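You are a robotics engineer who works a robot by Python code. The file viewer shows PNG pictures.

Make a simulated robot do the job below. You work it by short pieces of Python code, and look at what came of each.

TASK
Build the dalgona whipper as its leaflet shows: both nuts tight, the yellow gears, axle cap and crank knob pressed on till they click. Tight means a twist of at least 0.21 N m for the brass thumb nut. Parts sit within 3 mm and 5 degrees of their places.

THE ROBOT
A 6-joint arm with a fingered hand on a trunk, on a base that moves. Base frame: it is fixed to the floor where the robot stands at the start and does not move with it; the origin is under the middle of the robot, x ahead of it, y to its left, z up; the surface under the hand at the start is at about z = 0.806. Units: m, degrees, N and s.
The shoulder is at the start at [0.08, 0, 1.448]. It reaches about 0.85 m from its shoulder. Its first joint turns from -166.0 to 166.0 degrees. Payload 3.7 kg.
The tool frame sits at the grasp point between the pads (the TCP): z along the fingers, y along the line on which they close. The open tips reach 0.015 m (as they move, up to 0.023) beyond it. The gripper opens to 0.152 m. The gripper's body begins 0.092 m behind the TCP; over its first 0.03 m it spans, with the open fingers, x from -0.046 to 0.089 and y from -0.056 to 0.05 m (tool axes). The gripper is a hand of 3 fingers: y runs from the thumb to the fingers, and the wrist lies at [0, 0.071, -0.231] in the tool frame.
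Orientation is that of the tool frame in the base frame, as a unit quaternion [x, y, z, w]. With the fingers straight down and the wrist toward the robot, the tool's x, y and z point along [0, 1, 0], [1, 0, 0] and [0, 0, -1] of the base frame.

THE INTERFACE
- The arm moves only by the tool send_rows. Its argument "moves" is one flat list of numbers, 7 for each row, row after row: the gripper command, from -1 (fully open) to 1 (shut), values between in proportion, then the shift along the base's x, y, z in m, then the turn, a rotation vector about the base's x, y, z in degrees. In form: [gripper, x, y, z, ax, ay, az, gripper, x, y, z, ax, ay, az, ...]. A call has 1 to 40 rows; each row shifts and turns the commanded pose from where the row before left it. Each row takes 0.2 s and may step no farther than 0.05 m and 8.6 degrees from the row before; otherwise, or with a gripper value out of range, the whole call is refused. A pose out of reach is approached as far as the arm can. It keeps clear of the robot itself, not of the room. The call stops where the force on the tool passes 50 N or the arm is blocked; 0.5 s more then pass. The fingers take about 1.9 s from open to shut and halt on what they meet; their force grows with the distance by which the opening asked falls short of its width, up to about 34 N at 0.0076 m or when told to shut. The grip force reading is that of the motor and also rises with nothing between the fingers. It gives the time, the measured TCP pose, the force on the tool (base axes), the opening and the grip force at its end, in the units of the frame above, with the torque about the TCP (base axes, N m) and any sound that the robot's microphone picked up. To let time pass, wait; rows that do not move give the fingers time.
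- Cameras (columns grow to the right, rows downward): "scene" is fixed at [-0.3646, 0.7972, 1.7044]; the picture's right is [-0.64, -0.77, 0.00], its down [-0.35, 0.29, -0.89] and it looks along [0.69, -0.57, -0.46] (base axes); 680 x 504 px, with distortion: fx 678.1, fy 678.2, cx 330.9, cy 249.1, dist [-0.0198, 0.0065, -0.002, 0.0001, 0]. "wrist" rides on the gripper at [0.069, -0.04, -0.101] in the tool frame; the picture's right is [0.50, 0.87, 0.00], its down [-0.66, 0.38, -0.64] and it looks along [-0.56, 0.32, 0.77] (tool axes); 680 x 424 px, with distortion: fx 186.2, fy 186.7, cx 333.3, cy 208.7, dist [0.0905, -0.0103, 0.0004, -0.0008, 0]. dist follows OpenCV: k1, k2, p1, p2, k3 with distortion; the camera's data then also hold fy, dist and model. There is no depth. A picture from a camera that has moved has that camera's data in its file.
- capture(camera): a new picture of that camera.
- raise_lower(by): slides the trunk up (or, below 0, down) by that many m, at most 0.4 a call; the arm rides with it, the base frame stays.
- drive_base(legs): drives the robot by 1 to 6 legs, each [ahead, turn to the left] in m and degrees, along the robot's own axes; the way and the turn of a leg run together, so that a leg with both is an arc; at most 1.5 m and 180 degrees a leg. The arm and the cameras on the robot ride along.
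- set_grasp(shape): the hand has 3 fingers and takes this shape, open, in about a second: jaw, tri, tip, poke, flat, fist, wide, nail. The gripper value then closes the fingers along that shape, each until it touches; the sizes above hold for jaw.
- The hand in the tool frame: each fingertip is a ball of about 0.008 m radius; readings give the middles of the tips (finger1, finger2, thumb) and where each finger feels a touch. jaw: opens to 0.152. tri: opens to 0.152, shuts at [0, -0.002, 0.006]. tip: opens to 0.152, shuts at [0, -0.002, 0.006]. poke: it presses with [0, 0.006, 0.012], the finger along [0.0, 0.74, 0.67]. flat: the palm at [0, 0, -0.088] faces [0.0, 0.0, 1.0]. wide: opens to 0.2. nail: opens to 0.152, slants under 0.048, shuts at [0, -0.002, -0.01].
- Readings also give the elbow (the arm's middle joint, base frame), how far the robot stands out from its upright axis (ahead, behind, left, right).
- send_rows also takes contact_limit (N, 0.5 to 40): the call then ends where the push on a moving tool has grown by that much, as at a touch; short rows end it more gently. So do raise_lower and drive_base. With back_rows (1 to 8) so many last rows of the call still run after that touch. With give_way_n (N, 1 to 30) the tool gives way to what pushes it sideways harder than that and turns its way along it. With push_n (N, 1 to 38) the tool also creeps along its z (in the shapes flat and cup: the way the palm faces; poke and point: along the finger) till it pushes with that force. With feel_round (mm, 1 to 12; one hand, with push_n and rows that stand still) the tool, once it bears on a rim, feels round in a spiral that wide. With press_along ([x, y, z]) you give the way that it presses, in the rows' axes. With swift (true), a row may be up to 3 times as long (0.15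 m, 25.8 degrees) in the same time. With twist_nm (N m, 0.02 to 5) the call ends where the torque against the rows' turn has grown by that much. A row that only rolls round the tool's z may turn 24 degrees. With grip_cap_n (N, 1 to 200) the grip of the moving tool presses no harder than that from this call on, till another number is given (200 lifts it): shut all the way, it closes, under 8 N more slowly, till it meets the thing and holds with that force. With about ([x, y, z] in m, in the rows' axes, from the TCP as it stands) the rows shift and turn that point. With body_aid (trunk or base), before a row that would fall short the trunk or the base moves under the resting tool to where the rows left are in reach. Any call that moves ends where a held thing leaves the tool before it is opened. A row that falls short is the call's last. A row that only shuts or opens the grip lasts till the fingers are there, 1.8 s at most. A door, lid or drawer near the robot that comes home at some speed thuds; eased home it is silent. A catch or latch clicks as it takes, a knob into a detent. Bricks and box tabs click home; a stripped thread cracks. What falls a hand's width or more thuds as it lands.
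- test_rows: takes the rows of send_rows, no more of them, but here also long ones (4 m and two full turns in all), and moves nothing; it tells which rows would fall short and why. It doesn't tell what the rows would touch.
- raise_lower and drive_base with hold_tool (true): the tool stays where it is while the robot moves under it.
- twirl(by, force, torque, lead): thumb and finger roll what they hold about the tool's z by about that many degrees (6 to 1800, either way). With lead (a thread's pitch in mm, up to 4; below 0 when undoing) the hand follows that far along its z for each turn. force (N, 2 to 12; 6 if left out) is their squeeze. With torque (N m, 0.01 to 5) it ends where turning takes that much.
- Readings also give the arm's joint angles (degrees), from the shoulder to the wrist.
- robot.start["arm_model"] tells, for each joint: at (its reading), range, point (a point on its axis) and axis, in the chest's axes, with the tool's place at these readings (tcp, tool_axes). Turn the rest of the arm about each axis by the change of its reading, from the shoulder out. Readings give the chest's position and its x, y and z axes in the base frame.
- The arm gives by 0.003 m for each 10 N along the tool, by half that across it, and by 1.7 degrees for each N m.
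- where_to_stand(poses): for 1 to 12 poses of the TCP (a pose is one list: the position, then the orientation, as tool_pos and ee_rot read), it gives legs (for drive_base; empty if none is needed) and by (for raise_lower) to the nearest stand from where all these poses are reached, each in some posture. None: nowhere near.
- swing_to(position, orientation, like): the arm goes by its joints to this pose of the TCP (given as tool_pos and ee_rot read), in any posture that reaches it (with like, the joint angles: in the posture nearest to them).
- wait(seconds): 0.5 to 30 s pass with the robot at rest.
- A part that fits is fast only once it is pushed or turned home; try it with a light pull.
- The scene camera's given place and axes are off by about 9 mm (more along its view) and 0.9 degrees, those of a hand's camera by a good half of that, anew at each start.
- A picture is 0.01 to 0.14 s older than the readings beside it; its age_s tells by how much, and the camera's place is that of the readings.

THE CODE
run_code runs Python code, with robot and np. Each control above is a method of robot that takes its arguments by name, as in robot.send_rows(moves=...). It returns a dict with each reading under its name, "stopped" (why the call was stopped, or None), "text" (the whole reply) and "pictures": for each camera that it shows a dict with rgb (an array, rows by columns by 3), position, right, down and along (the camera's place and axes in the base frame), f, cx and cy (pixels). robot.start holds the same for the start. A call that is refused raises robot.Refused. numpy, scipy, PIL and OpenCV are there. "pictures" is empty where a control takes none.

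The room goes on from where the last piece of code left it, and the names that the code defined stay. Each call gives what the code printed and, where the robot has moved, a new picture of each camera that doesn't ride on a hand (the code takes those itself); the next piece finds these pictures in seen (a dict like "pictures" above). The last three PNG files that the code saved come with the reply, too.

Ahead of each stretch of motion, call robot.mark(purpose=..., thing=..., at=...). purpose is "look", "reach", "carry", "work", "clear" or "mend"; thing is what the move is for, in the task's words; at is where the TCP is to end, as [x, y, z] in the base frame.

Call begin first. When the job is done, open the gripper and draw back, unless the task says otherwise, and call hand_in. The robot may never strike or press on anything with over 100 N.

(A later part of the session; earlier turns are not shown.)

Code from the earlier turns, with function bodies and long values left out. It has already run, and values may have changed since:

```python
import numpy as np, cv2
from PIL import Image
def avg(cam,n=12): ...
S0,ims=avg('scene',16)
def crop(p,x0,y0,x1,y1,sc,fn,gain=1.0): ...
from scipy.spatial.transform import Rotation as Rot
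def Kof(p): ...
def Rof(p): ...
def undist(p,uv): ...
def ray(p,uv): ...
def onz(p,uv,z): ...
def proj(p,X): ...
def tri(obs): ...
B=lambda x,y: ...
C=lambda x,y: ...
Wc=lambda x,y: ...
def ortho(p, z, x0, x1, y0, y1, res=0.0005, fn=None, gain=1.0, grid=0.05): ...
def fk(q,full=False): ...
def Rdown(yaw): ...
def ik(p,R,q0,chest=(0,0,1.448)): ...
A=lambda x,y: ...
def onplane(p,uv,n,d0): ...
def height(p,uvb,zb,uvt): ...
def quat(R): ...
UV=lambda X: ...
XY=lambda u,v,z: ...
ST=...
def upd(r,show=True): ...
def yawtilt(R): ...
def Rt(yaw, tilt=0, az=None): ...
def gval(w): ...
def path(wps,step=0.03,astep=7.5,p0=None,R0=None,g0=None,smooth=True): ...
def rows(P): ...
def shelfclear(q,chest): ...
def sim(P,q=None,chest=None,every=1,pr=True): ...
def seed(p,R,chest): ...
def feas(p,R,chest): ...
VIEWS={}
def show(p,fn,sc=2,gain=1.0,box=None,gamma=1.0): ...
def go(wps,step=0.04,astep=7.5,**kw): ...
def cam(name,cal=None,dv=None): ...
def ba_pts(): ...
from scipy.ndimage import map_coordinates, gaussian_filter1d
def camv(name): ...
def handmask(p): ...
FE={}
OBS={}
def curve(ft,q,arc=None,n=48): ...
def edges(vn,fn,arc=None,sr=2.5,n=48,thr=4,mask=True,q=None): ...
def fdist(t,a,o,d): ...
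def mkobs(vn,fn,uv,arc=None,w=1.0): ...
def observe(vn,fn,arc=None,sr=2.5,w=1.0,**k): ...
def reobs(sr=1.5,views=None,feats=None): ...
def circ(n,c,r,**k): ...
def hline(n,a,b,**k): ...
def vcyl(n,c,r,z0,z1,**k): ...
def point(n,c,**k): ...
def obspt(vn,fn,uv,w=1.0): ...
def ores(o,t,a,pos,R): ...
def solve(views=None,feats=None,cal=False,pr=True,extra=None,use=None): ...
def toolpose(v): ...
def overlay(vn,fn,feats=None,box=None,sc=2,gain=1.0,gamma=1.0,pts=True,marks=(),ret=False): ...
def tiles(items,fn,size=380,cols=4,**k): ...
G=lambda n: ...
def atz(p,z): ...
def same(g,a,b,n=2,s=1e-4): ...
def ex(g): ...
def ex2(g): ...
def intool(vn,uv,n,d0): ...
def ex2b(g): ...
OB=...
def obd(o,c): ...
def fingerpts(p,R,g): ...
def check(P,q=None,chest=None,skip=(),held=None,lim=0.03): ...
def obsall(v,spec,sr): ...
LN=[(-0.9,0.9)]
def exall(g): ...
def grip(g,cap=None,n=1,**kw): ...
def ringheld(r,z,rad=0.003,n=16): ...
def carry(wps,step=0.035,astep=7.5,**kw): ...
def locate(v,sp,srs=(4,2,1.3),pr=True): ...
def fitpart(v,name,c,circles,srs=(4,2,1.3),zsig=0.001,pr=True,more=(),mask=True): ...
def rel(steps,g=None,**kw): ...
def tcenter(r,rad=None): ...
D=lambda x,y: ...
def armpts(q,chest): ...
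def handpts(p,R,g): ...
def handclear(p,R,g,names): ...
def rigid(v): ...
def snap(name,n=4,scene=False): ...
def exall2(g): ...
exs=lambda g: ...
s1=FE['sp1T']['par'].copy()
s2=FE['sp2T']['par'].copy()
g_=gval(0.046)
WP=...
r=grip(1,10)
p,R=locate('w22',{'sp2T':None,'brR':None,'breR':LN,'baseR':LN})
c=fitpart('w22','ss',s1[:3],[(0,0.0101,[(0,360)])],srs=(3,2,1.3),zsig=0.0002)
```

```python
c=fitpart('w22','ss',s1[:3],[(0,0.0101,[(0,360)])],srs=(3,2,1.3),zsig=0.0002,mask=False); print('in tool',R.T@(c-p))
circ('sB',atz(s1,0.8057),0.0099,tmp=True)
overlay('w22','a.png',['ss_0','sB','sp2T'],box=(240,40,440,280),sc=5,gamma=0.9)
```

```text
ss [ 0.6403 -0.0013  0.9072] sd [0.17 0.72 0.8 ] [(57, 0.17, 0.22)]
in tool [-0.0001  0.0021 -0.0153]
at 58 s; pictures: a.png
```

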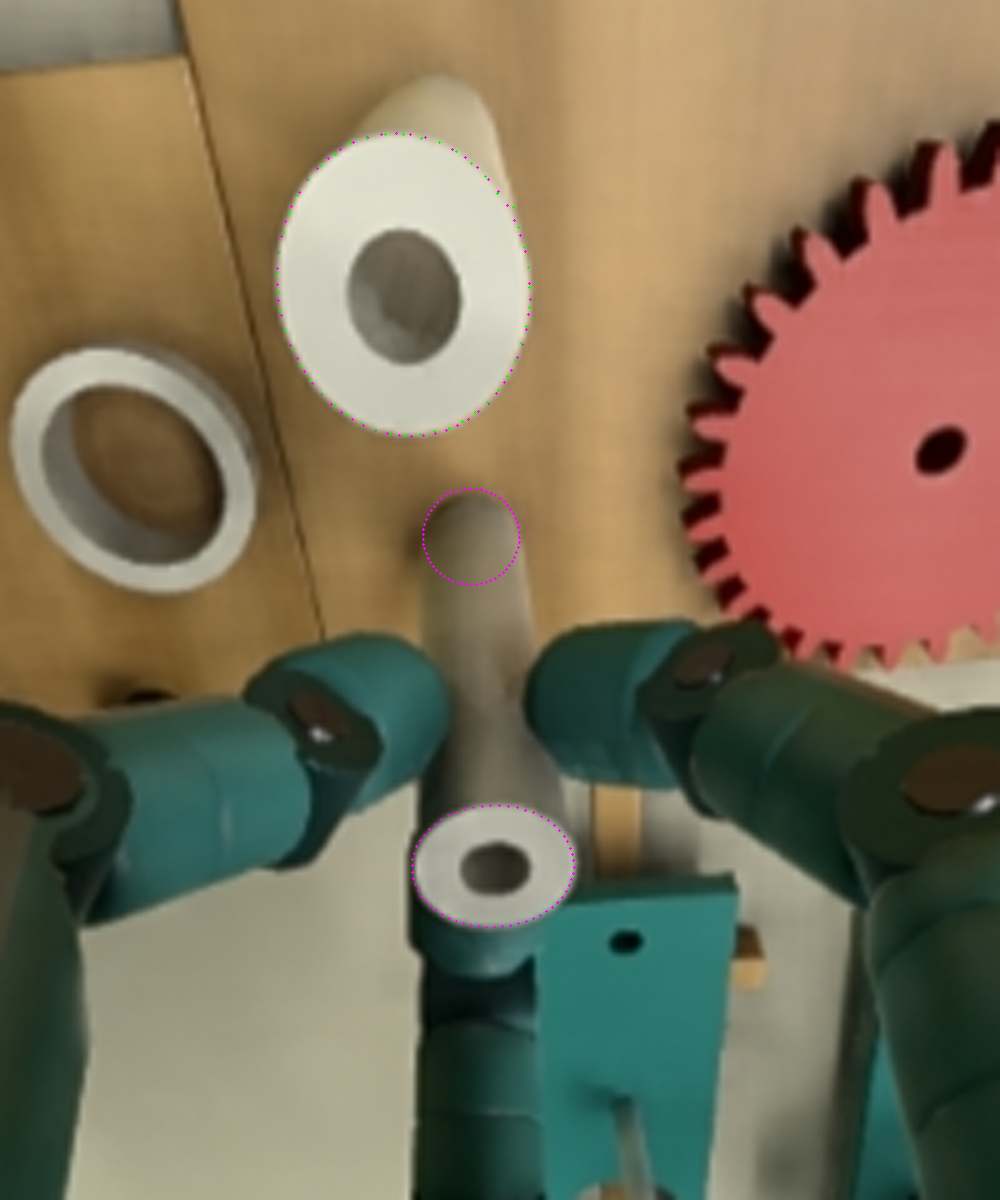

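```python
def findedges(p,uv,nr,sr,thr=3,pol=0):
    tg=np.c_[-nr[:,1],nr[:,0]]; s=np.arange(-sr-1,sr+1.01,0.125); prof=0
    for o in (-0.6,0,0.6):
        Gd=uv[:,None]+nr[:,None]*s[None,:,None]+tg[:,None]*o
        prof=prof+np.stack([map_coordinates(p['rgb'][...,k],[Gd[...,1],Gd[...,0]],order=1,mode='nearest') for k in range(3)],-1)/3
    g=np.linalg.norm(gaussian_filter1d(prof,4,axis=1,order=1),axis=-1)*8; out=np.full(len(uv),np.nan)
    for i in range(len(uv)):
        pk=[j for j in range(8,len(s)-8) if g[i,j]>=g[i,j-1] and g[i,j]>g[i,j+1] and g[i,j]>thr]
        if not pk: continue
        j=max(pk,key=lambda j:g[i,j]*np.exp(-0.5*(s[j]/(0.7*sr))**2))
        out[i]=s[j]+0.125*0.5*(g[i,j-1]-g[i,j+1])/(g[i,j-1]-2*g[i,j]+g[i,j+1])
    return out
def primpts(pr,oc):
    """points and tangents in the object's frame; oc camera in that frame"""
    if pr[0]=='c':
        c=np.array(pr[1] if np.ndim(pr[1]) else [0,0,pr[1]],float);r=pr[2];a0=np.arctan2(oc[1]-c[1],oc[0]-c[0])
        an=np.concatenate([np.radians(np.arange(s,e,7.5)) for s,e in (pr[3] or [(0,360)])])+a0
        return c+r*np.c_[np.cos(an),np.sin(an),0*an],np.c_[-np.sin(an),np.cos(an),0*an]
    if pr[0]=='s':
        c=np.array(pr[5] if len(pr)>5 else [0,0],float); z=np.linspace(pr[1],pr[2],12);r=pr[3];d=oc[:2]-c;a0=np.arctan2(d[1],d[0]);da=np.arccos(min(0.99,r/np.linalg.norm(d)))
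        P=np.concatenate([np.c_[np.tile(c+r*np.array([np.cos(a0+sg*da),np.sin(a0+sg*da)]),(12,1)),z] for sg in (pr[4] if len(pr)>4 and pr[4] else (1,-1))])
        return P,np.tile([0,0,1.],(len(P),1))
    if pr[0]=='l':
        a,b=np.array(pr[1],float),np.array(pr[2],float);s=np.linspace(0,1,24)[:,None];return a+s*(b-a),np.tile((b-a)/np.linalg.norm(b-a),(24,1))
    if pr[0]=='p': return pr[1],pr[2]
LASTFIT={}
def rapid(spec,t0,R0=None,sig=(0.003,0.003,0.0005,0.03,0.03,1e-5),srs=(3,2,1.3),mask=False,pr=True,thr=3):
    """spec: {view:[prims]}; returns t,R of the object"""
    R0=np.eye(3) if R0 is None else R0; t0=np.array(t0,float); x=np.zeros(6); sig=np.array(sig)
    pose=lambda x:(t0+x[:3],Rot.from_rotvec(x[3:]).as_matrix()@R0)
    for sr in srs:
        t,R=pose(x); ob=[]
        for vn,prs in spec.items():
            q=camv(vn);H,W=q['rgb'].shape[:2];oc=R.T@(q['position']-t)
            if mask and 'mask' not in VIEWS[vn]: VIEWS[vn]['mask']=handmask(VIEWS[vn])
            for prm in prs:
                P,T=primpts(prm,oc);uv=proj(q,P@R.T+t);tg=proj(q,(P+T*1e-4)@R.T+t)-uv;tg/=np.linalg.norm(tg,axis=1,keepdims=True);nr=np.c_[-tg[:,1],tg[:,0]]
                ok=(uv[:,0]>3)&(uv[:,0]<W-4)&(uv[:,1]>3)&(uv[:,1]<H-4)
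                if mask: ok[ok]&=VIEWS[vn]['mask'][uv[ok,1].astype(int),uv[ok,0].astype(int)]==0
                if ok.sum()<3: continue
                P,uv,nr=P[ok],uv[ok],nr[ok];s=findedges(q,uv,nr,sr if q['f']<300 else min(sr,2),thr);k=~np.isnan(s)
                if k.sum()>=3: ob.append((vn,q,P[k],uv[k]+nr[k]*s[k,None],nr[k],prm[0]))
        def rs(x,o):
            t,R=pose(x); return ((proj(o[1],o[2]@R.T+t)-o[3])*o[4]).sum(1)
        for c in (1.5,0.6,0.4):
            Wt=[min(1,np.sqrt(8/len(o[2])))/(0.25 if o[1]['f']<300 else 0.35)/np.sqrt(1+(rs(x,o)/c)**2) for o in ob]
            f=lambda x:np.concatenate([rs(x,o)*w for o,w in zip(ob,Wt)]+[x/sig])
            r0=f(x);J=np.stack([(f(x+np.eye(6)[i]*1e-6)-r0)/1e-6 for i in range(6)],1);x=x-np.linalg.solve(J.T@J,J.T@r0)
    t,R=pose(x);LASTFIT.update(ob=ob,t=t,R=R,spec=spec)
    if pr: print('fit',t,'axis',R[:,2],'yaw %.2f'%np.degrees(np.arctan2(R[1,0],R[0,0])),'sd',(np.sqrt(np.diag(np.linalg.inv(J.T@J)))*1000).round(2),[(o[0],o[5],len(o[2]),round(float(np.median(np.abs(rs(x,o)))),2)) for o in ob])
    return t,R
def fitview(vn,fn,half=0.03,c=None,size=800,gamma=0.85,feats=(),ret=False):
    L=LASTFIT;q=camv(vn);H,W=q['rgb'].shape[:2];c=L['t'] if c is None else np.array(c);uv=proj(q,c);h=int(min(H//2-1,max(10,half/((c-q['position'])@q['along'])*q['f'])))
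    x0=int(np.clip(uv[0]-h,0,W-2*h));y0=int(np.clip(uv[1]-h,0,H-2*h));sc=size/(2*h)
    im=overlay(vn,None,list(feats),(x0,y0,x0+2*h,y0+2*h),sc,gamma=gamma,ret=True,pts=False);T=lambda uv:tuple(int(round(x)) for x in (uv-[x0,y0]+0.5)*sc-0.5)
    for o in L['ob']:
        if o[0]==vn:
            for a,b in zip(proj(q,o[2]@L['R'].T+L['t']),o[3]): cv2.circle(im,T(a),2,(255,0,255),-1);cv2.circle(im,T(b),1,(0,255,0),-1)
    im=cv2.resize(im,(size,size)).copy();cv2.putText(im,'%s %d,%d x%.2f'%(vn,x0,y0,sc),(3,14),0,0.45,(255,255,0),1)
    if ret: return im
    Image.fromarray(im).save(fn)
def side(fn,*ims): Image.fromarray(np.hstack(ims)).save(fn)
SPL=0.1005
t,Rs=rapid({'w22':[('c',SPL,0.0101,None),('c',0,0.0099,[(-80,80)]),('s',0.003,0.035,0.0099)]},atz(s1,0.8057),sig=(0.002,0.002,0.0003,0.03,0.03,1e-5))
p,R=toolpose('w22');sp_t=R.T@(t-p);print('bottom in tool',sp_t)
OB.pop('sp1');rl=FE['rodL']['par'].copy();rr_=FE['rodR']['par'].copy()
gh=gval(0.0144);Rg=Rt(188)
tg=np.array([rl[0],rl[1],0.955])-Rg@sp_t
ST['p'],ST['R']=p,R
WP=[([0.637,0.0,0.907],Rt(155),gh,0.016),([0.585,0.04,0.96],Rt(162),None),([0.52,0.14,1.03],Rt(175),None),([0.45,0.25,1.043],Rt(184),None),(tg,Rg,None,0.03)]
HELD=[((0,0,z),0.01) for z in np.arange(0,0.08,0.015)]
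check(path(WP,step=0.02,g0=gh),held=HELD);
```

```text
fit [ 0.6425 -0.0019  0.806 ] axis [-0.0162  0.0091  0.9998] yaw 0.00 sd [0.1  0.16 0.28 2.27 2.01 0.01] [('w22', 'c', 31, 0.5), ('w22', 'c', 22, 0.16), ('w22', 's', 24, 0.31)]
bottom in tool [-0.001   0.0003  0.086 ]
rows 24 joint margin (np.float64(9.0), 24, 'j6') end q [ -74.    8.  121.  -38. -106. -133.]
   {'table/held': (0.0054, 0), 'rodL/held': (0.013, 24), 'shelf/arm': (0.0182, 3), 'sp2/finger': (0.0279, 0)}
at 58 s; pictures: none, as the robot has not moved
```

```python
robot.mark(purpose='carry',thing='white spacer tube',at=[float(rl[0]),float(rl[1]),0.902])
r=carry(WP,step=0.04)
snap('w23',scene=True)
c=np.array([0.4231,0.2347,0.9106]);circ('ringO',c,0.0458);circ('ringI',c,0.0367)
BASE2={'baseF':LN,'baseL':LN,'baseB':[(-0.9,0.9)],'breL':LN,'breB':LN,'brL':None,'brB':None,'ringO':[(100,260)],'ringI':[(-80,80)]}
p,R=locate('w23',BASE2)
SPM=[('c',SPL,0.0101,[(0,360)]),('c',0,0.0099,[(-80,80)]),('s',0.003,0.035,0.0099)]
t,Rs=rapid({'w23':SPM},p+R@sp_t,R@toolpose('w22')[1].T@Rs,sig=(0.002,0.002,0.0005,0.03,0.03,1e-5));print('in tool',R.T@(t-p),'to rod',rl[:2]-t[:2])
overlay('w23','a.png',gamma=0.8)
side('b.png',fitview('w23',None,0.06,c=t+[0,0,0.02],feats=['rodL'],ret=True),fitview('Sw23',None,0.06,c=t+[0,0,0.02],feats=['rodL'],ret=True))
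```

```text
t 61.2 p [0.4029 0.3086 1.0383] yaw 187.87 tilt 0.23 F [0.2, 0.0, -0.4] T [-0.01, 0.01, -0.01] w 0.0145 gf 10.0 q [-73.6, 8.3, 0.0, 120.3, -37.3, -105.7, -132.1] STOP: None
   > touch: [[0.0082, 0.0044, 0.0061], [-0.0072, 0.0058, 0.0066], [0.0004, -0.0081, 0.0054]]
   > joints allow a turn about the tool's z of: [20.0, -40.0]
w23 dtool mm [-0.1 -0.3  0.5] deg [-0.02 -0.17  0.04] sd [0.3 0.4 0.2]
   {'baseF': (19, 0.37), 'baseL': (43, 0.15), 'baseB': (18, 0.47), 'breL': (44, 0.07), 'brL': (48, 0.06), 'ringO': (17, 0.07), 'ringI': (16, 0.14)}
   tool [0.4032 0.309  1.0388] yaw 187.89 tilt 0.11 z axis [-0.0006  0.0019 -1.    ]
fit [0.4049 0.3103 0.9538] axis [-0.044  -0.0182  0.9989] yaw 32.91 sd [0.14 0.15 0.35 2.   2.1  0.01] [('w23', 'c', 48, 0.2), ('w23', 'c', 22, 0.13), ('w23', 's', 24, 0.17)]
in tool [-0.0009 -0.0018  0.085 ] to rod [-0.0013 -0.0024]
at 61 s; pictures: scene, a.png, b.png
```

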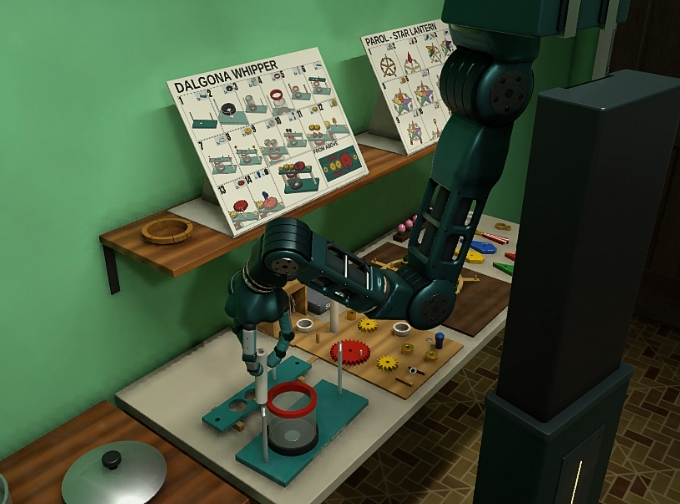

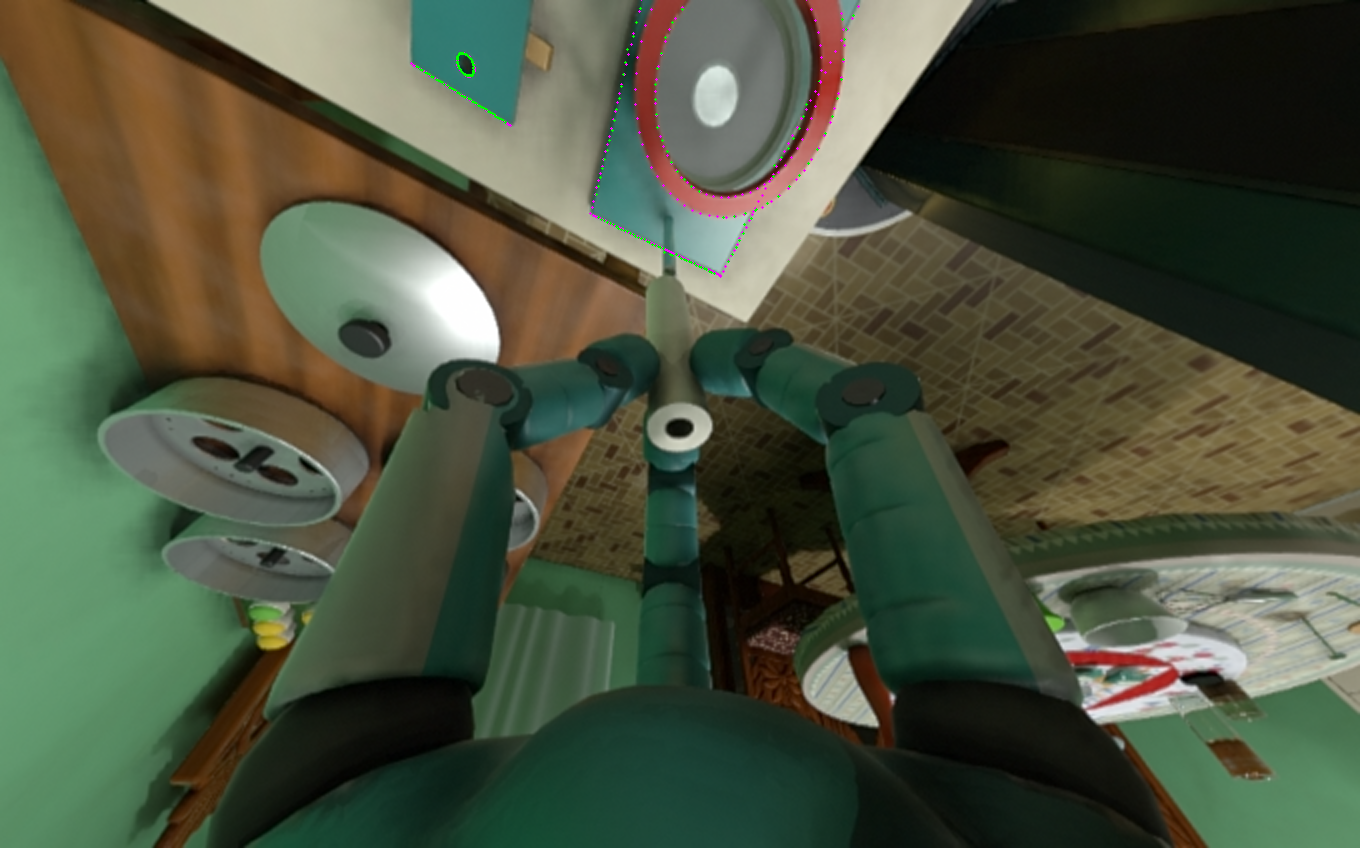

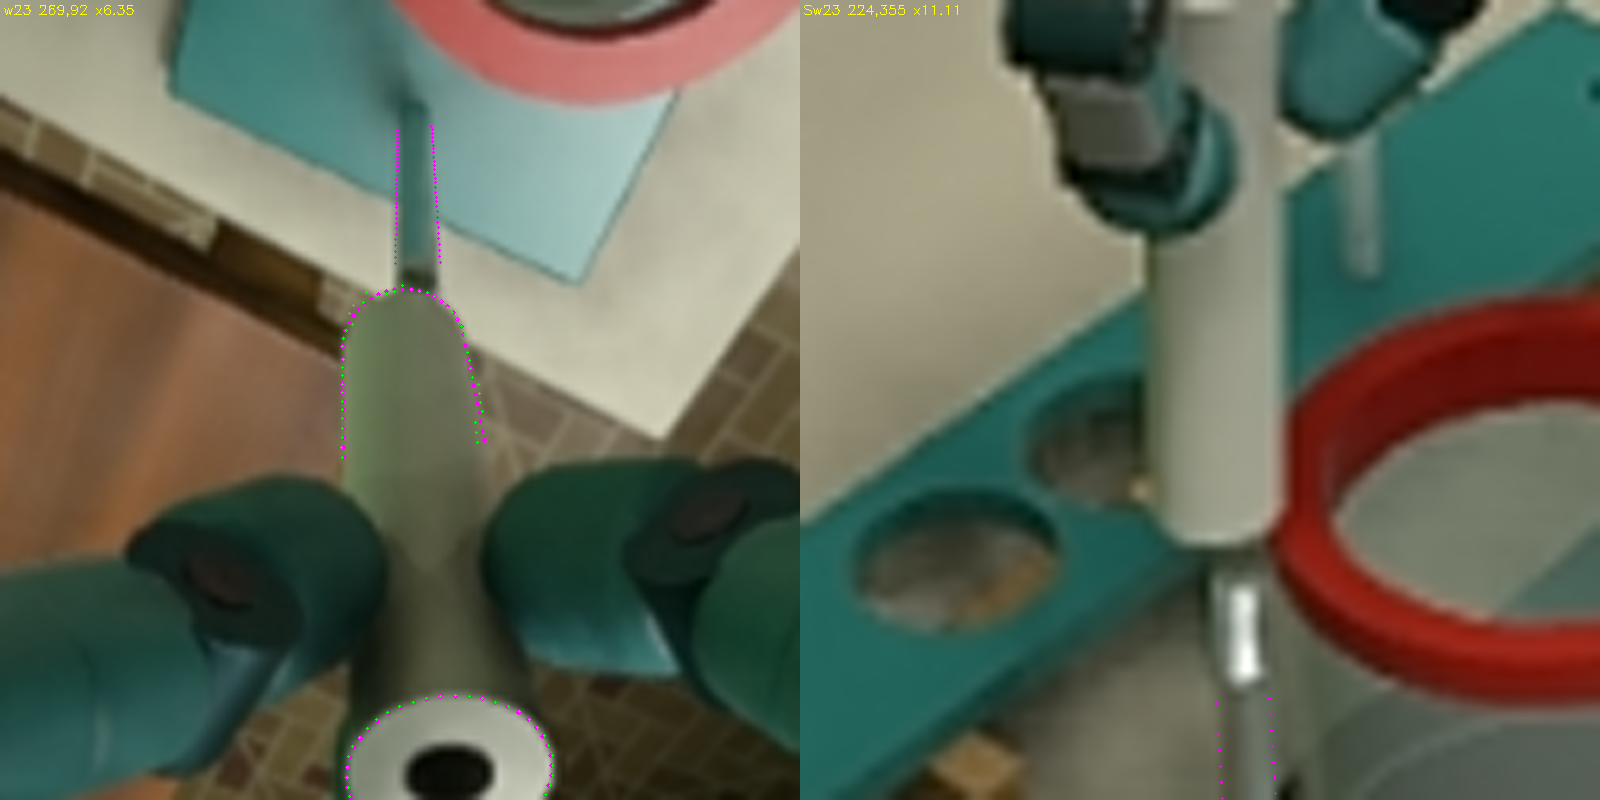

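```python
S=VIEWS['Sw23']
a=S0['rgb'][265:405,245:470];b=S['rgb'][265:405,245:470]
Image.fromarray(np.clip(np.vstack([cv2.resize(b,None,fx=6,fy=6,interpolation=cv2.INTER_CUBIC)*1.2,cv2.resize(128+3*(b-a),None,fx=6,fy=6,interpolation=cv2.INTER_CUBIC)]),0,255).astype(np.uint8)).save('a.png')
t,Rs=rapid({'w23':SPM,'Sw23':[('s',0.003,0.045,0.0099),('c',0,0.0099,[(-60,60)])]},t,Rs,sig=(0.002,0.002,0.0005,0.03,0.03,1e-5));print('to rod',rl[:2]-t[:2])
for z in [0.806,0.82,0.83]: print(z,(proj(camv('S0'),atz(s1,z))-[245,265]+0.5)*6)
```

```text
fit [0.4052 0.3098 0.9552] axis [-0.0397 -0.022   0.999 ] yaw 32.89 sd [0.12 0.12 0.21 1.8  1.89 0.01] [('w23', 'c', 48, 0.06), ('w23', 'c', 22, 0.23), ('w23', 's', 24, 0.13), ('Sw23', 's', 23, 0.22), ('Sw23', 'c', 16, 0.23)]
to rod [-0.0016 -0.0019]
0.806 [437.4679 464.4002]
0.82 [437.1635 433.8709]
0.83 [436.9446 411.9046]
at 61 s; pictures: a.png
```

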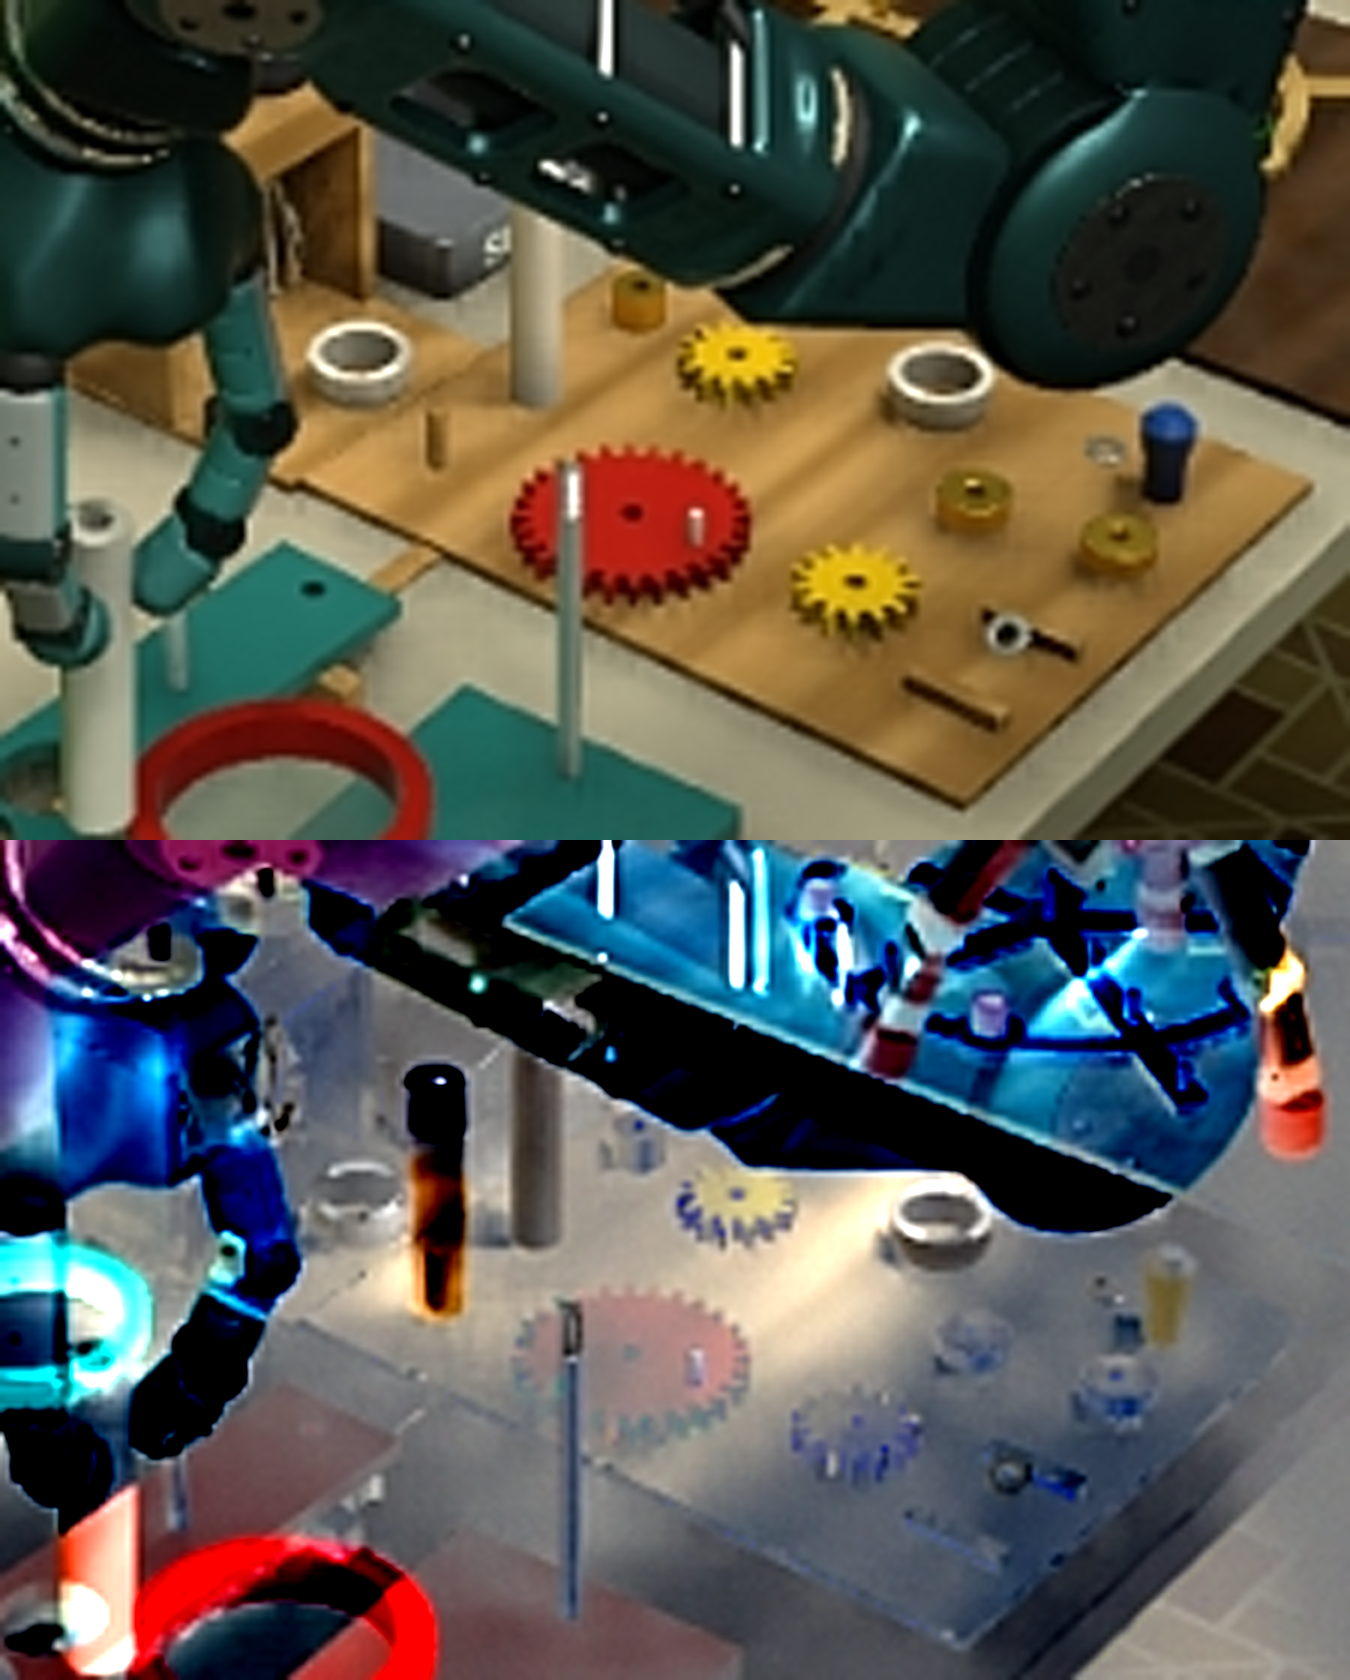

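```python
def alignmove(p,R,t,Rs,tgt,frac=1.0):
    """tool shift and turn that put the part's origin t at tgt with its axis upright"""
    a=Rs[:,2];ax=np.cross(a,[0,0,1.]);n=np.linalg.norm(ax);rv=ax/max(n,1e-9)*np.arcsin(n)*frac;Rd=Rot.from_rotvec(rv).as_matrix()
    p2=np.array(tgt)+Rd@(p-t); return list(p2-p)+list(np.degrees(rv))
OB['peg1']=('c',s1[0],s1[1],0.004,0.832)
m=alignmove(p,R,t,Rs,[rl[0],rl[1],0.949]);print(np.round(m,4))
h=np.array(m)/2
r=rel([h,h,(0,0,-0.003),(0,0,-0.003),(0,0,-0.003),(0,0,-0.004),(0,0,-0.005)],contact_limit=3)
snap('w24',scene=True)
R0=R;p,R=locate('w24',BASE2)
t,Rs=rapid({'w24':SPM,'Sw24':[('s',0.003,0.045,0.0099),('c',0,0.0099,[(-60,60)])]},p+R@R0.T@(t-toolpose('w23')[0]),R@R0.T@Rs,sig=(0.002,0.002,0.001,0.03,0.03,1e-5));print('to rod',rl[:2]-t[:2])
side('b.png',fitview('w24',None,0.06,c=t+[0,0,0.02],feats=['rodL'],ret=True),fitview('Sw24',None,0.06,c=t+[0,0,0.02],feats=['rodL'],ret=True))
```

```text
[ 0.0017 -0.0001 -0.0062 -1.2603  2.277   0.    ]
t 63.0 p [0.4074 0.3072 1.0247] yaw 187.79 tilt 2.62 F [-0.3, -0.5, 0.9] T [-0.03, 0.01, 0.0] w 0.0145 gf 10.3 q [-71.8, 8.4, 0.0, 117.2, -34.8, -104.6, -131.7] STOP: stopped in row 7: the force on the tool changed by as much as was asked; the commanded pose now lies on the row's line, as far along as the tool got
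   > touch: [[0.0089, 0.0056, 0.0057], [-0.0078, 0.0058, 0.0054], [0.001, -0.009, 0.0058]]
   > joints allow a turn about the tool's z of: [20.0, -40.0]
   > stopped in row 7: the force on the tool changed by as much as was asked; the commanded pose now lies on the row's line, as far along as the tool got
w24 dtool mm [-1.2  0.4 -0.3] deg [ 0.04 -0.09  0.03] sd [0.3 0.3 0.2]
   {'baseF': (19, 0.29), 'baseL': (42, 0.22), 'baseB': (18, 0.36), 'breL': (44, 0.09), 'brL': (48, 0.07), 'ringO': (18, 0.06), 'ringI': (15, 0.21)}
   tool [0.4061 0.3076 1.0246] yaw 187.87 tilt 2.46 z axis [-0.0388 -0.0183 -0.9991]
fit [0.4025 0.3054 0.9418] axis [0.0346 0.0118 0.9993] yaw 32.87 sd [0.12 0.11 0.21 1.8  1.87 0.01] [('w24', 'c', 48, 0.16), ('w24', 'c', 22, 0.15), ('w24', 's', 24, 0.36), ('Sw24', 's', 24, 0.33), ('Sw24', 'c', 16, 0.05)]
to rod [0.0011 0.0024]
at 63 s; pictures: scene, b.png
```

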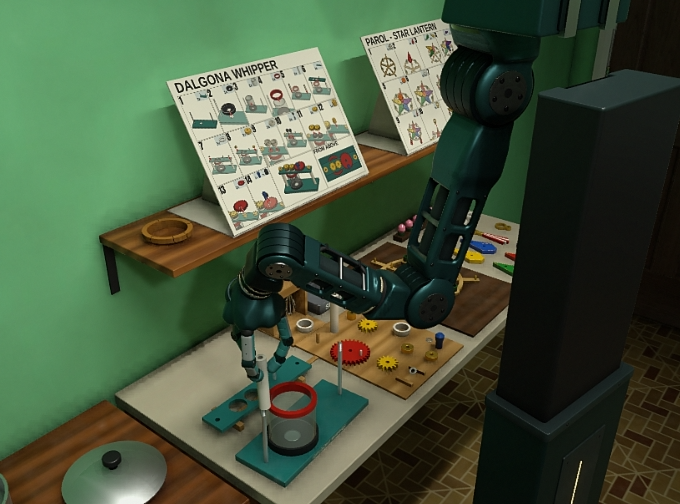

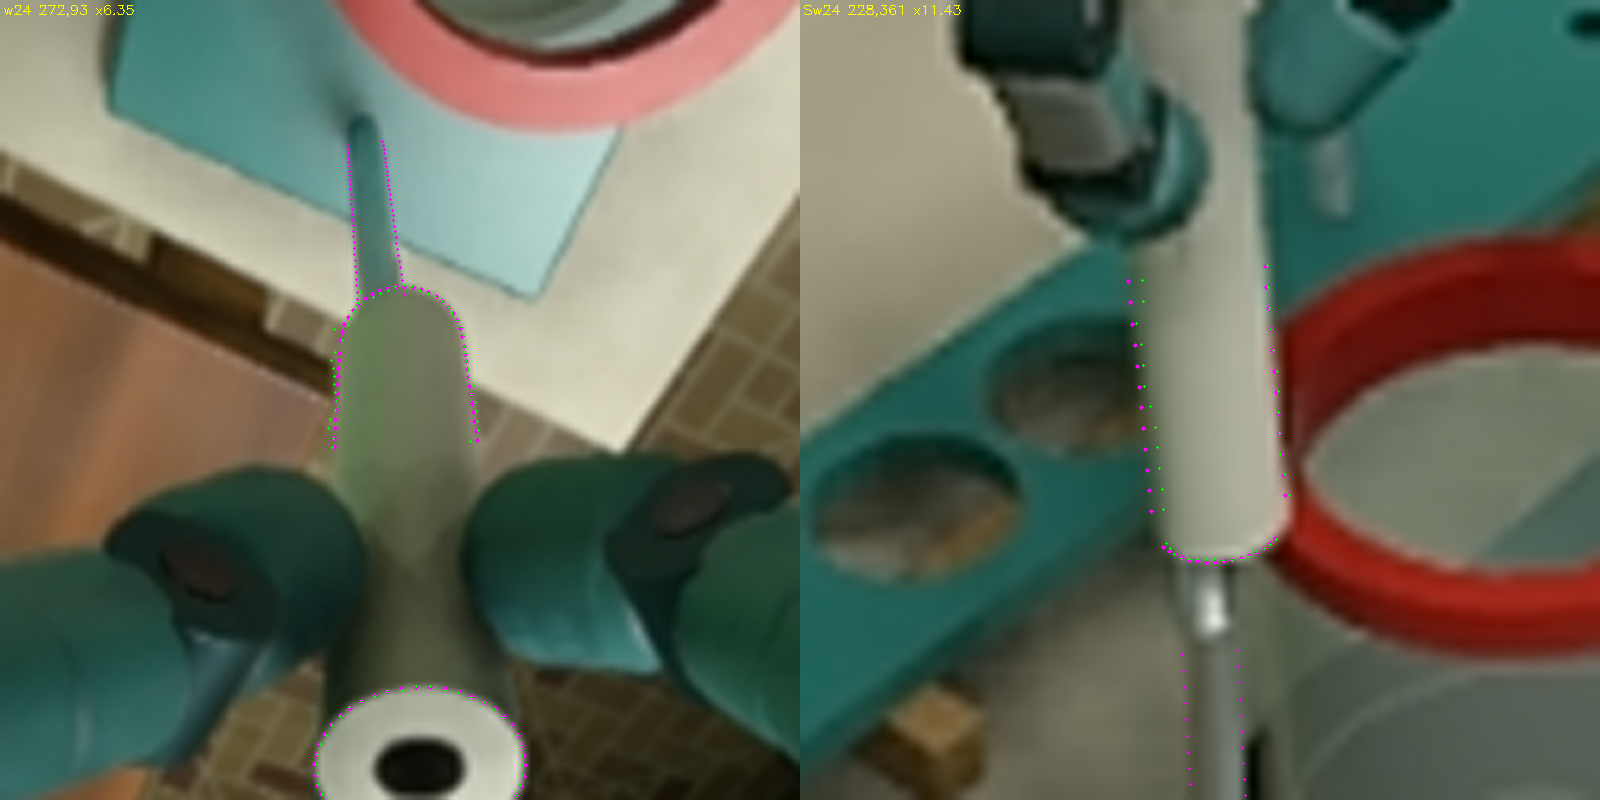

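```python
for a,b,cm in [('w8','w9',(-1,-2.1)),('w13','w14',(-1.2,-0.6)),('w18','w19',(.2,.4)),('w21','w22',(-1.5,-.1)),('w23','w24',(1.7,-.1)),('w16','w17',(1.8,-6.5))]:
    pa,Ra=toolpose(a);pb,Rb=toolpose(b);print(a,b,cm,((pb-pa)*1000).round(1),np.degrees(Rot.from_matrix(Rb@Ra.T).as_rotvec()).round(2),(VIEWS[b]['q']-VIEWS[a]['q']).round(1))
print('bottom in tool',R.T@(t-p),'top in tool',R.T@(t+Rs[:,2]*SPL-p))
for v in ['w8','w9','w13','w14','w18','w19','w21','w22','w23','w24']:
    pf,Rf=fk(VIEWS[v]['q']);pa,Ra=toolpose(v);print(v,((pa-pf)*1000).round(1),np.degrees(Rot.from_matrix(Ra@Rf.T).as_rotvec()).round(2))
```

```text
w8 w9 (-1, -2.1) [ -1.3  -2.4 -11.8] [0.01 0.15 0.03] [ 0.1 -1.5  0.  -1.4  0.2  2.6  0.9]
w13 w14 (-1.2, -0.6) [ -1.9  -0.9 -19.4] [ 0.12  0.09 -0.13] [-0.2 -2.5  0.  -2.4  0.2  4.7  1.9]
w18 w19 (0.2, 0.4) [  0.    0.6 -15.1] [-0.02  0.27 -0.09] [ 0.1 -1.4  0.  -2.3  0.3  3.5  1.3]
w21 w22 (-1.5, -0.1) [ -2.   -0.2 -17.7] [-0.13  0.14 -0.07] [ 0.  -0.2  0.  -3.8 -0.7  3.5  1.6]
w23 w24 (1.7, -0.1) [  2.8  -1.4 -14.2] [-1.16  2.19 -0.02] [ 1.8  0.1  0.  -3.1  2.5  1.1  0.4]
w16 w17 (1.8, -6.5) [  3.2  -6.5 -18.5] [ 0.44  0.08 -0.53] [ 1.   0.3  0.  -4.5 -0.2  3.8  2.1]
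bottom in tool [0.0006 0.0005 0.083 ] top in tool [ 0.0012  0.001  -0.0175]
w8 [ 166.5    0.1 1283.8] [-0.01  0.04 -0.01]
w9 [ 166.8    0.3 1283.9] [ 0.06  0.01 -0.02]
w13 [ 166.5   -0.  1283.6] [-0.03 -0.01  0.05]
w14 [ 166.5   -0.7 1283.2] [-0.14  0.01 -0.06]
w18 [ 166.7    0.1 1357.2] [ 0.06 -0.09  0.12]
w19 [ 166.5   -0.2 1356.8] [-0.06  0.05  0.01]
w21 [ 166.7    0.1 1466.7] [-0.03  0.04 -0.03]
w22 [ 166.8    0.1 1467.9] [-0.17 -0.04 -0.05]
w23 [ 166.3    0.6 1466.2] [-0.07 -0.1  -0.02]
w24 [ 166.4    0.4 1466.6] [ 0.06 -0.1   0.05]
at 63 s; pictures: none, as the robot has not moved
```

```python
robot.mark(purpose='mend',thing='white spacer tube',at=[float(rl[0]),float(rl[1]),1.029])
bt=R.T@(t-p); Rg=Rt(187.9); pg=np.array([rl[0],rl[1],0.9465])-Rg@np.array([0.0006,0.0006,0.083])
rv=np.degrees(Rot.from_matrix(Rg@R.T).as_rotvec()); d=pg-p; print(d,rv)
r=rel([(0,0,0.003),[d[0],d[1],d[2]-0.003]+list(rv)])
snap('w25',scene=True)
p,R=locate('w25',BASE2)
SPS=[('s',0.003,0.045,0.0099,(1,)),('s',0.003,0.045,0.0099,(-1,)),('c',0,0.0099,[(-60,60)])]
t,Rs=rapid({'w25':SPM,'Sw25':SPS},p+R@bt,None,sig=(0.002,0.002,0.001,0.03,0.03,1e-5));print('to rod',rl[:2]-t[:2],'in tool',R.T@(t-p))
side('b.png',fitview('w25',None,0.06,c=t+[0,0,0.02],feats=['rodL'],ret=True),fitview('Sw25',None,0.06,c=t+[0,0,0.02],feats=['rodL'],ret=True))
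```

```text
[-0.002   0.0009  0.0049] [ 1.0502 -2.2216  0.0308]
t 63.9 p [0.4039 0.3072 1.0296] yaw 187.87 tilt 0.34 F [0.2, 0.5, -0.3] T [0.01, 0.02, -0.02] w 0.0143 gf 10.2 q [-73.3, 7.4, 0.0, 118.9, -36.7, -103.7, -130.8] STOP: None
   > touch: [[0.0094, 0.0046, 0.007], [-0.0085, 0.0053, 0.0053], [0.0012, -0.009, 0.0055]]
   > joints allow a turn about the tool's z of: [20.0, -40.0]
w25 dtool mm [-0.2  0.3 -0.4] deg [ 0.03 -0.11  0.03] sd [0.3 0.3 0.2]
   {'baseF': (20, 0.32), 'baseL': (42, 0.19), 'baseB': (18, 0.53), 'breL': (44, 0.07), 'brL': (48, 0.07), 'ringO': (18, 0.1), 'ringI': (15, 0.18)}
   tool [0.4045 0.308  1.0291] yaw 187.91 tilt 0.27 z axis [-0.0024  0.004  -1.    ]
fit [0.4035 0.3086 0.9456] axis [ 0.0004 -0.0179  0.9998] yaw 0.00 sd [0.11 0.11 0.21 1.76 1.74 0.01] [('w25', 'c', 48, 0.09), ('w25', 'c', 22, 0.11), ('w25', 's', 23, 0.23), ('Sw25', 's', 12, 0.11), ('Sw25', 's', 12, 0.61), ('Sw25', 'c', 16, 0.07)]
to rod [ 0.0001 -0.0007] in tool [-0.0004  0.0007  0.0835]
at 64 s; pictures: scene, b.png
```

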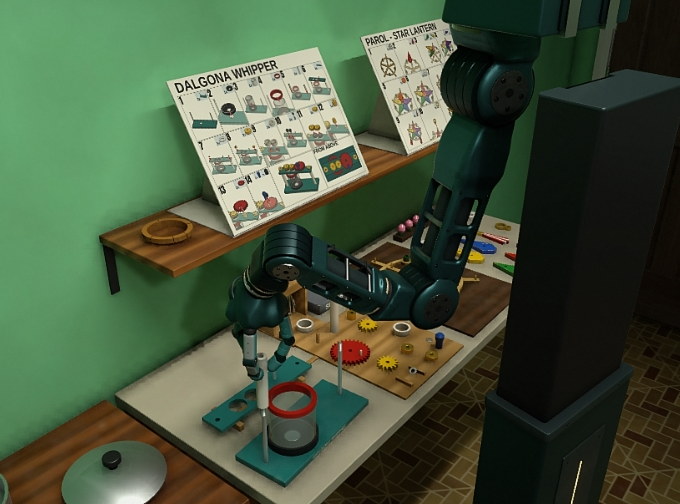

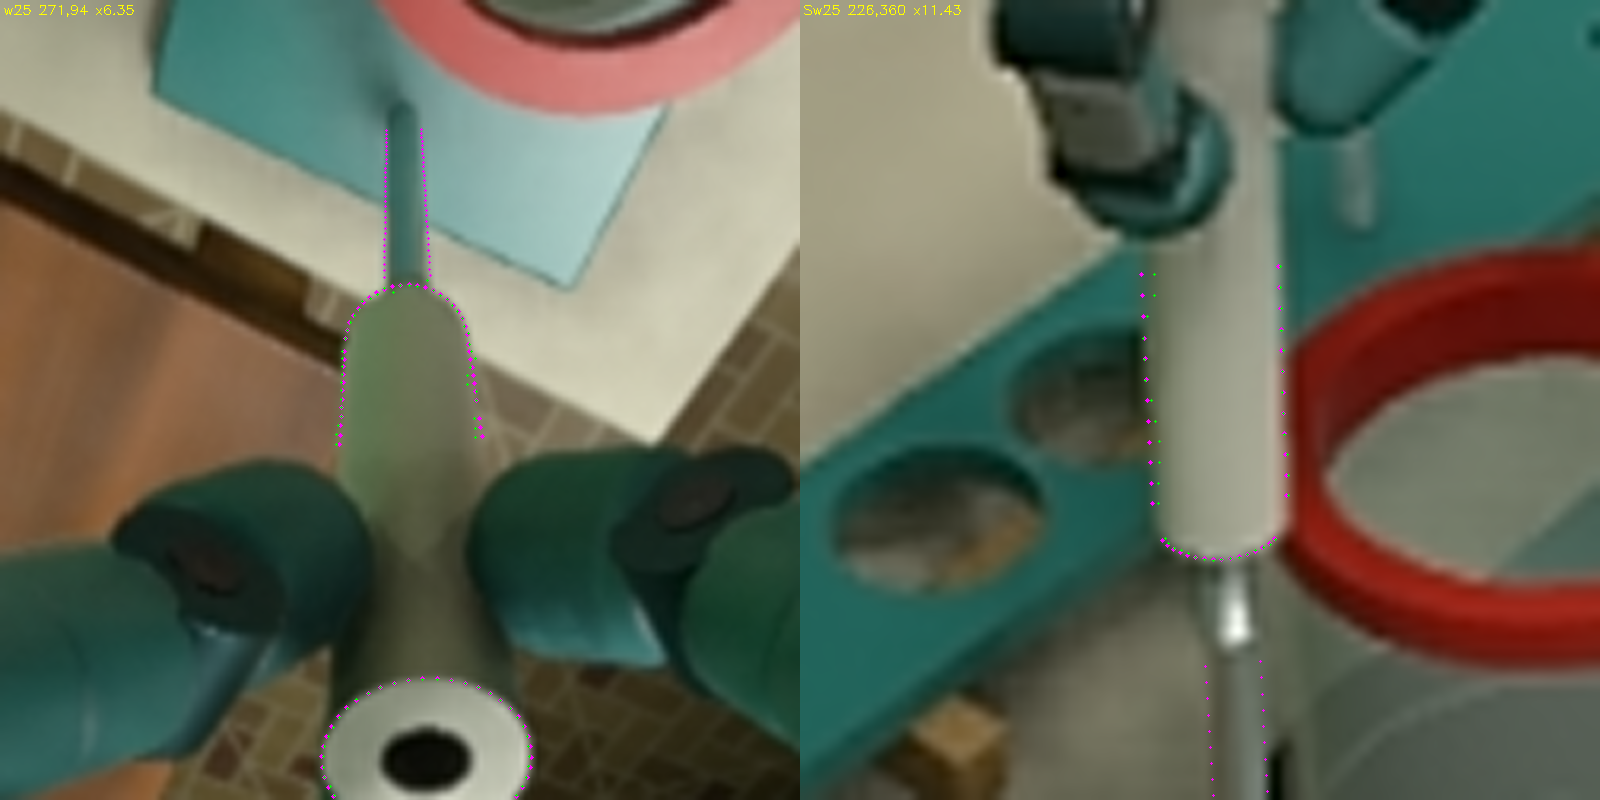

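```python
robot.mark(purpose='carry',thing='white spacer tube',at=[float(rl[0]),float(rl[1]),0.900])
r=rel([(0.0,-0.0007,-0.001),(0,0,-0.003),(0,0,-0.003),(0,0,-0.004),(0,0,-0.005),(0,0,-0.005),(0,0,-0.005)],contact_limit=3)
snap('w26',scene=True)
bt=R.T@(t-p);p,R=locate('w26',BASE2)
t,Rs=rapid({'w26':SPM,'Sw26':SPS[:1]+SPS[2:]},p+R@bt,None,sig=(0.002,0.002,0.001,0.03,0.03,1e-5));print('to rod',rl[:2]-t[:2],'in tool',R.T@(t-p),'top',t+Rs[:,2]*SPL)
side('b.png',fitview('w26',None,0.06,c=t+[0,0,0.02],feats=['rodL'],ret=True),fitview('Sw26',None,0.06,c=t+[0,0,0.02],feats=['rodL'],ret=True))
```

```text
t 65.8 p [0.4022 0.3074 1.0024] yaw 187.87 tilt 0.26 F [-0.5, 0.3, 0.1] T [0.0, -0.01, 0.01] w 0.0149 gf 9.9 q [-73.5, 5.3, 0.0, 115.3, -36.1, -99.3, -127.2] STOP: None
   > touch: [[0.0094, 0.0052, 0.006], [-0.0078, 0.0062, 0.006], [0.0016, -0.0085, 0.0058]]
   > joints allow a turn about the tool's z of: [20.0, -40.0]
w26 dtool mm [ 0.6 -0.2  0.1] deg [-0.07 -0.02  0.05] sd [0.3 0.3 0.2]
   {'baseF': (17, 0.21), 'baseL': (42, 0.14), 'baseB': (17, 0.69), 'breL': (44, 0.06), 'brL': (48, 0.07), 'ringO': (17, 0.04), 'ringI': (15, 0.25)}
   tool [0.4034 0.3075 1.0024] yaw 187.91 tilt 0.25 z axis [-0.004   0.0017 -1.    ]
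fit [0.4033 0.308  0.9189] axis [-0.0106 -0.0171  0.9998] yaw -0.01 sd [0.11 0.11 0.22 1.74 1.81 0.01] [('w26', 'c', 48, 0.1), ('w26', 'c', 22, 0.19), ('w26', 's', 23, 0.21), ('Sw26', 's', 12, 0.3), ('Sw26', 'c', 16, 0.09)]
to rod [ 0.0003 -0.0002] in tool [-0.0003 -0.0003  0.0834] top [0.4022 0.3063 1.0194]
at 66 s; pictures: scene, b.png
```

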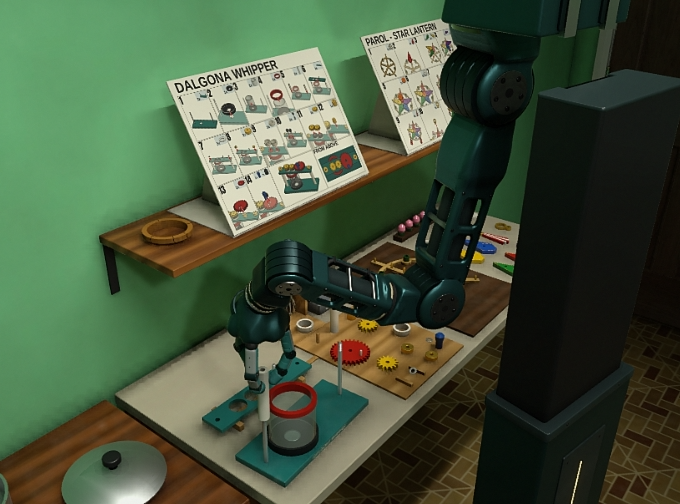

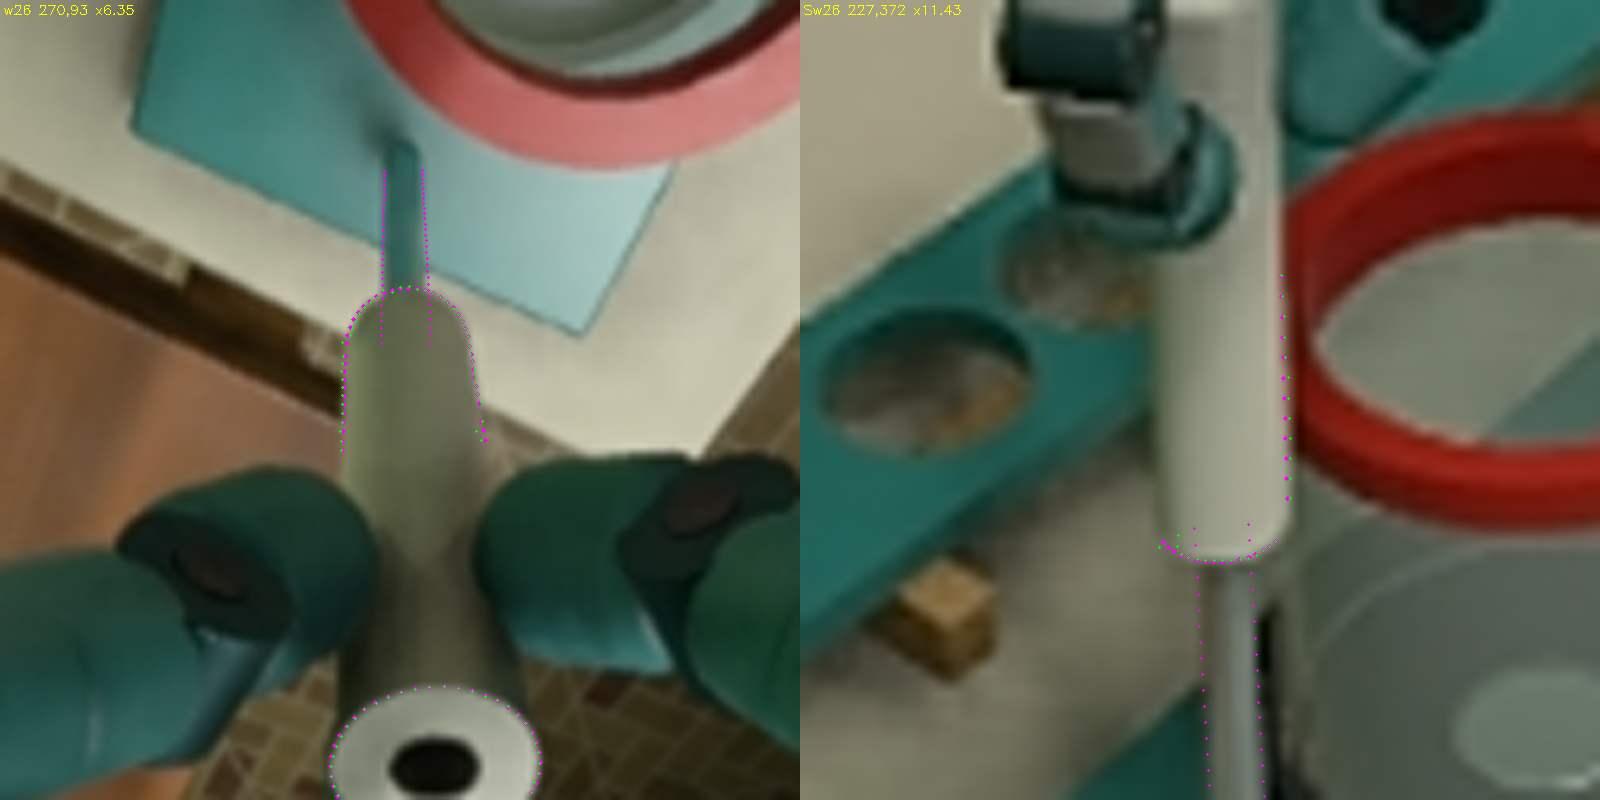

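```python
check(path([([rl[0],rl[1],0.899],Rt(168),gval(0.034))],step=0.02,g0=gval(0.015)),skip=['rodL'])
st=[(0.001,0.0012,-0.014,0,0,-3)]+[(0,0,-0.014,0,0,-3.4)]*5+[(0,0,-0.012),(0,0,-0.005),(0,0,-0.004)]
r=rel(st,contact_limit=5)
snap('w27',scene=True)
p,R=locate('w27',{'baseL':LN,'breL':LN,'breF':LN,'brL':None,'ringO':[(0,360)],'ringI':[(-80,80)]})
print('bottom z',(p+R@[0,0,0.0834]))
overlay('w27','a.png',gamma=0.8);show(VIEWS['Sw27'],'b.png',8,box=(220,350,350,490),gamma=0.7)
```

```text
rows 6 joint margin (np.float64(15.5), 0, 'j6') end q [-75.   6.  92. -40. -94. -97.]
   {'glass/finger': (0.0074, 6)}
t 70.8 p [0.4043 0.3075 0.8991] yaw 167.91 tilt 0.34 F [0.1, -0.3, 1.0] T [-0.01, 0.04, -0.01] w 0.0154 gf 9.6 q [-74.4, 6.2, 0.0, 91.3, -39.8, -93.7, -97.7] STOP: stopped in row 9: the force on the tool changed by as much as was asked; the commanded pose now lies on the row's line, as far along as the tool got
   > touch: [[0.0097, 0.0045, 0.0057], [-0.0077, 0.0059, 0.006], [0.0012, -0.0092, 0.0061]]
   > joints allow a turn about the tool's z of: [40.0, -70.0]
   > stopped in row 9: the force on the tool changed by as much as was asked; the commanded pose now lies on the row's line, as far along as the tool got
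w27 dtool mm [0.3 0.5 1. ] deg [0.12 0.06 0.03] sd [0.1 0.1 0.1]
   {'baseL': (12, 0.37), 'breL': (44, 0.08), 'breF': (12, 0.04), 'brL': (48, 0.06), 'ringO': (27, 0.15), 'ringI': (12, 0.1)}
   tool [0.4053 0.308  0.8998] yaw 167.91 tilt 0.28 z axis [-0.0048 -0.0008 -1.    ]
bottom z [0.4049 0.3079 0.8164]
at 71 s; pictures: scene, a.png, b.png
```

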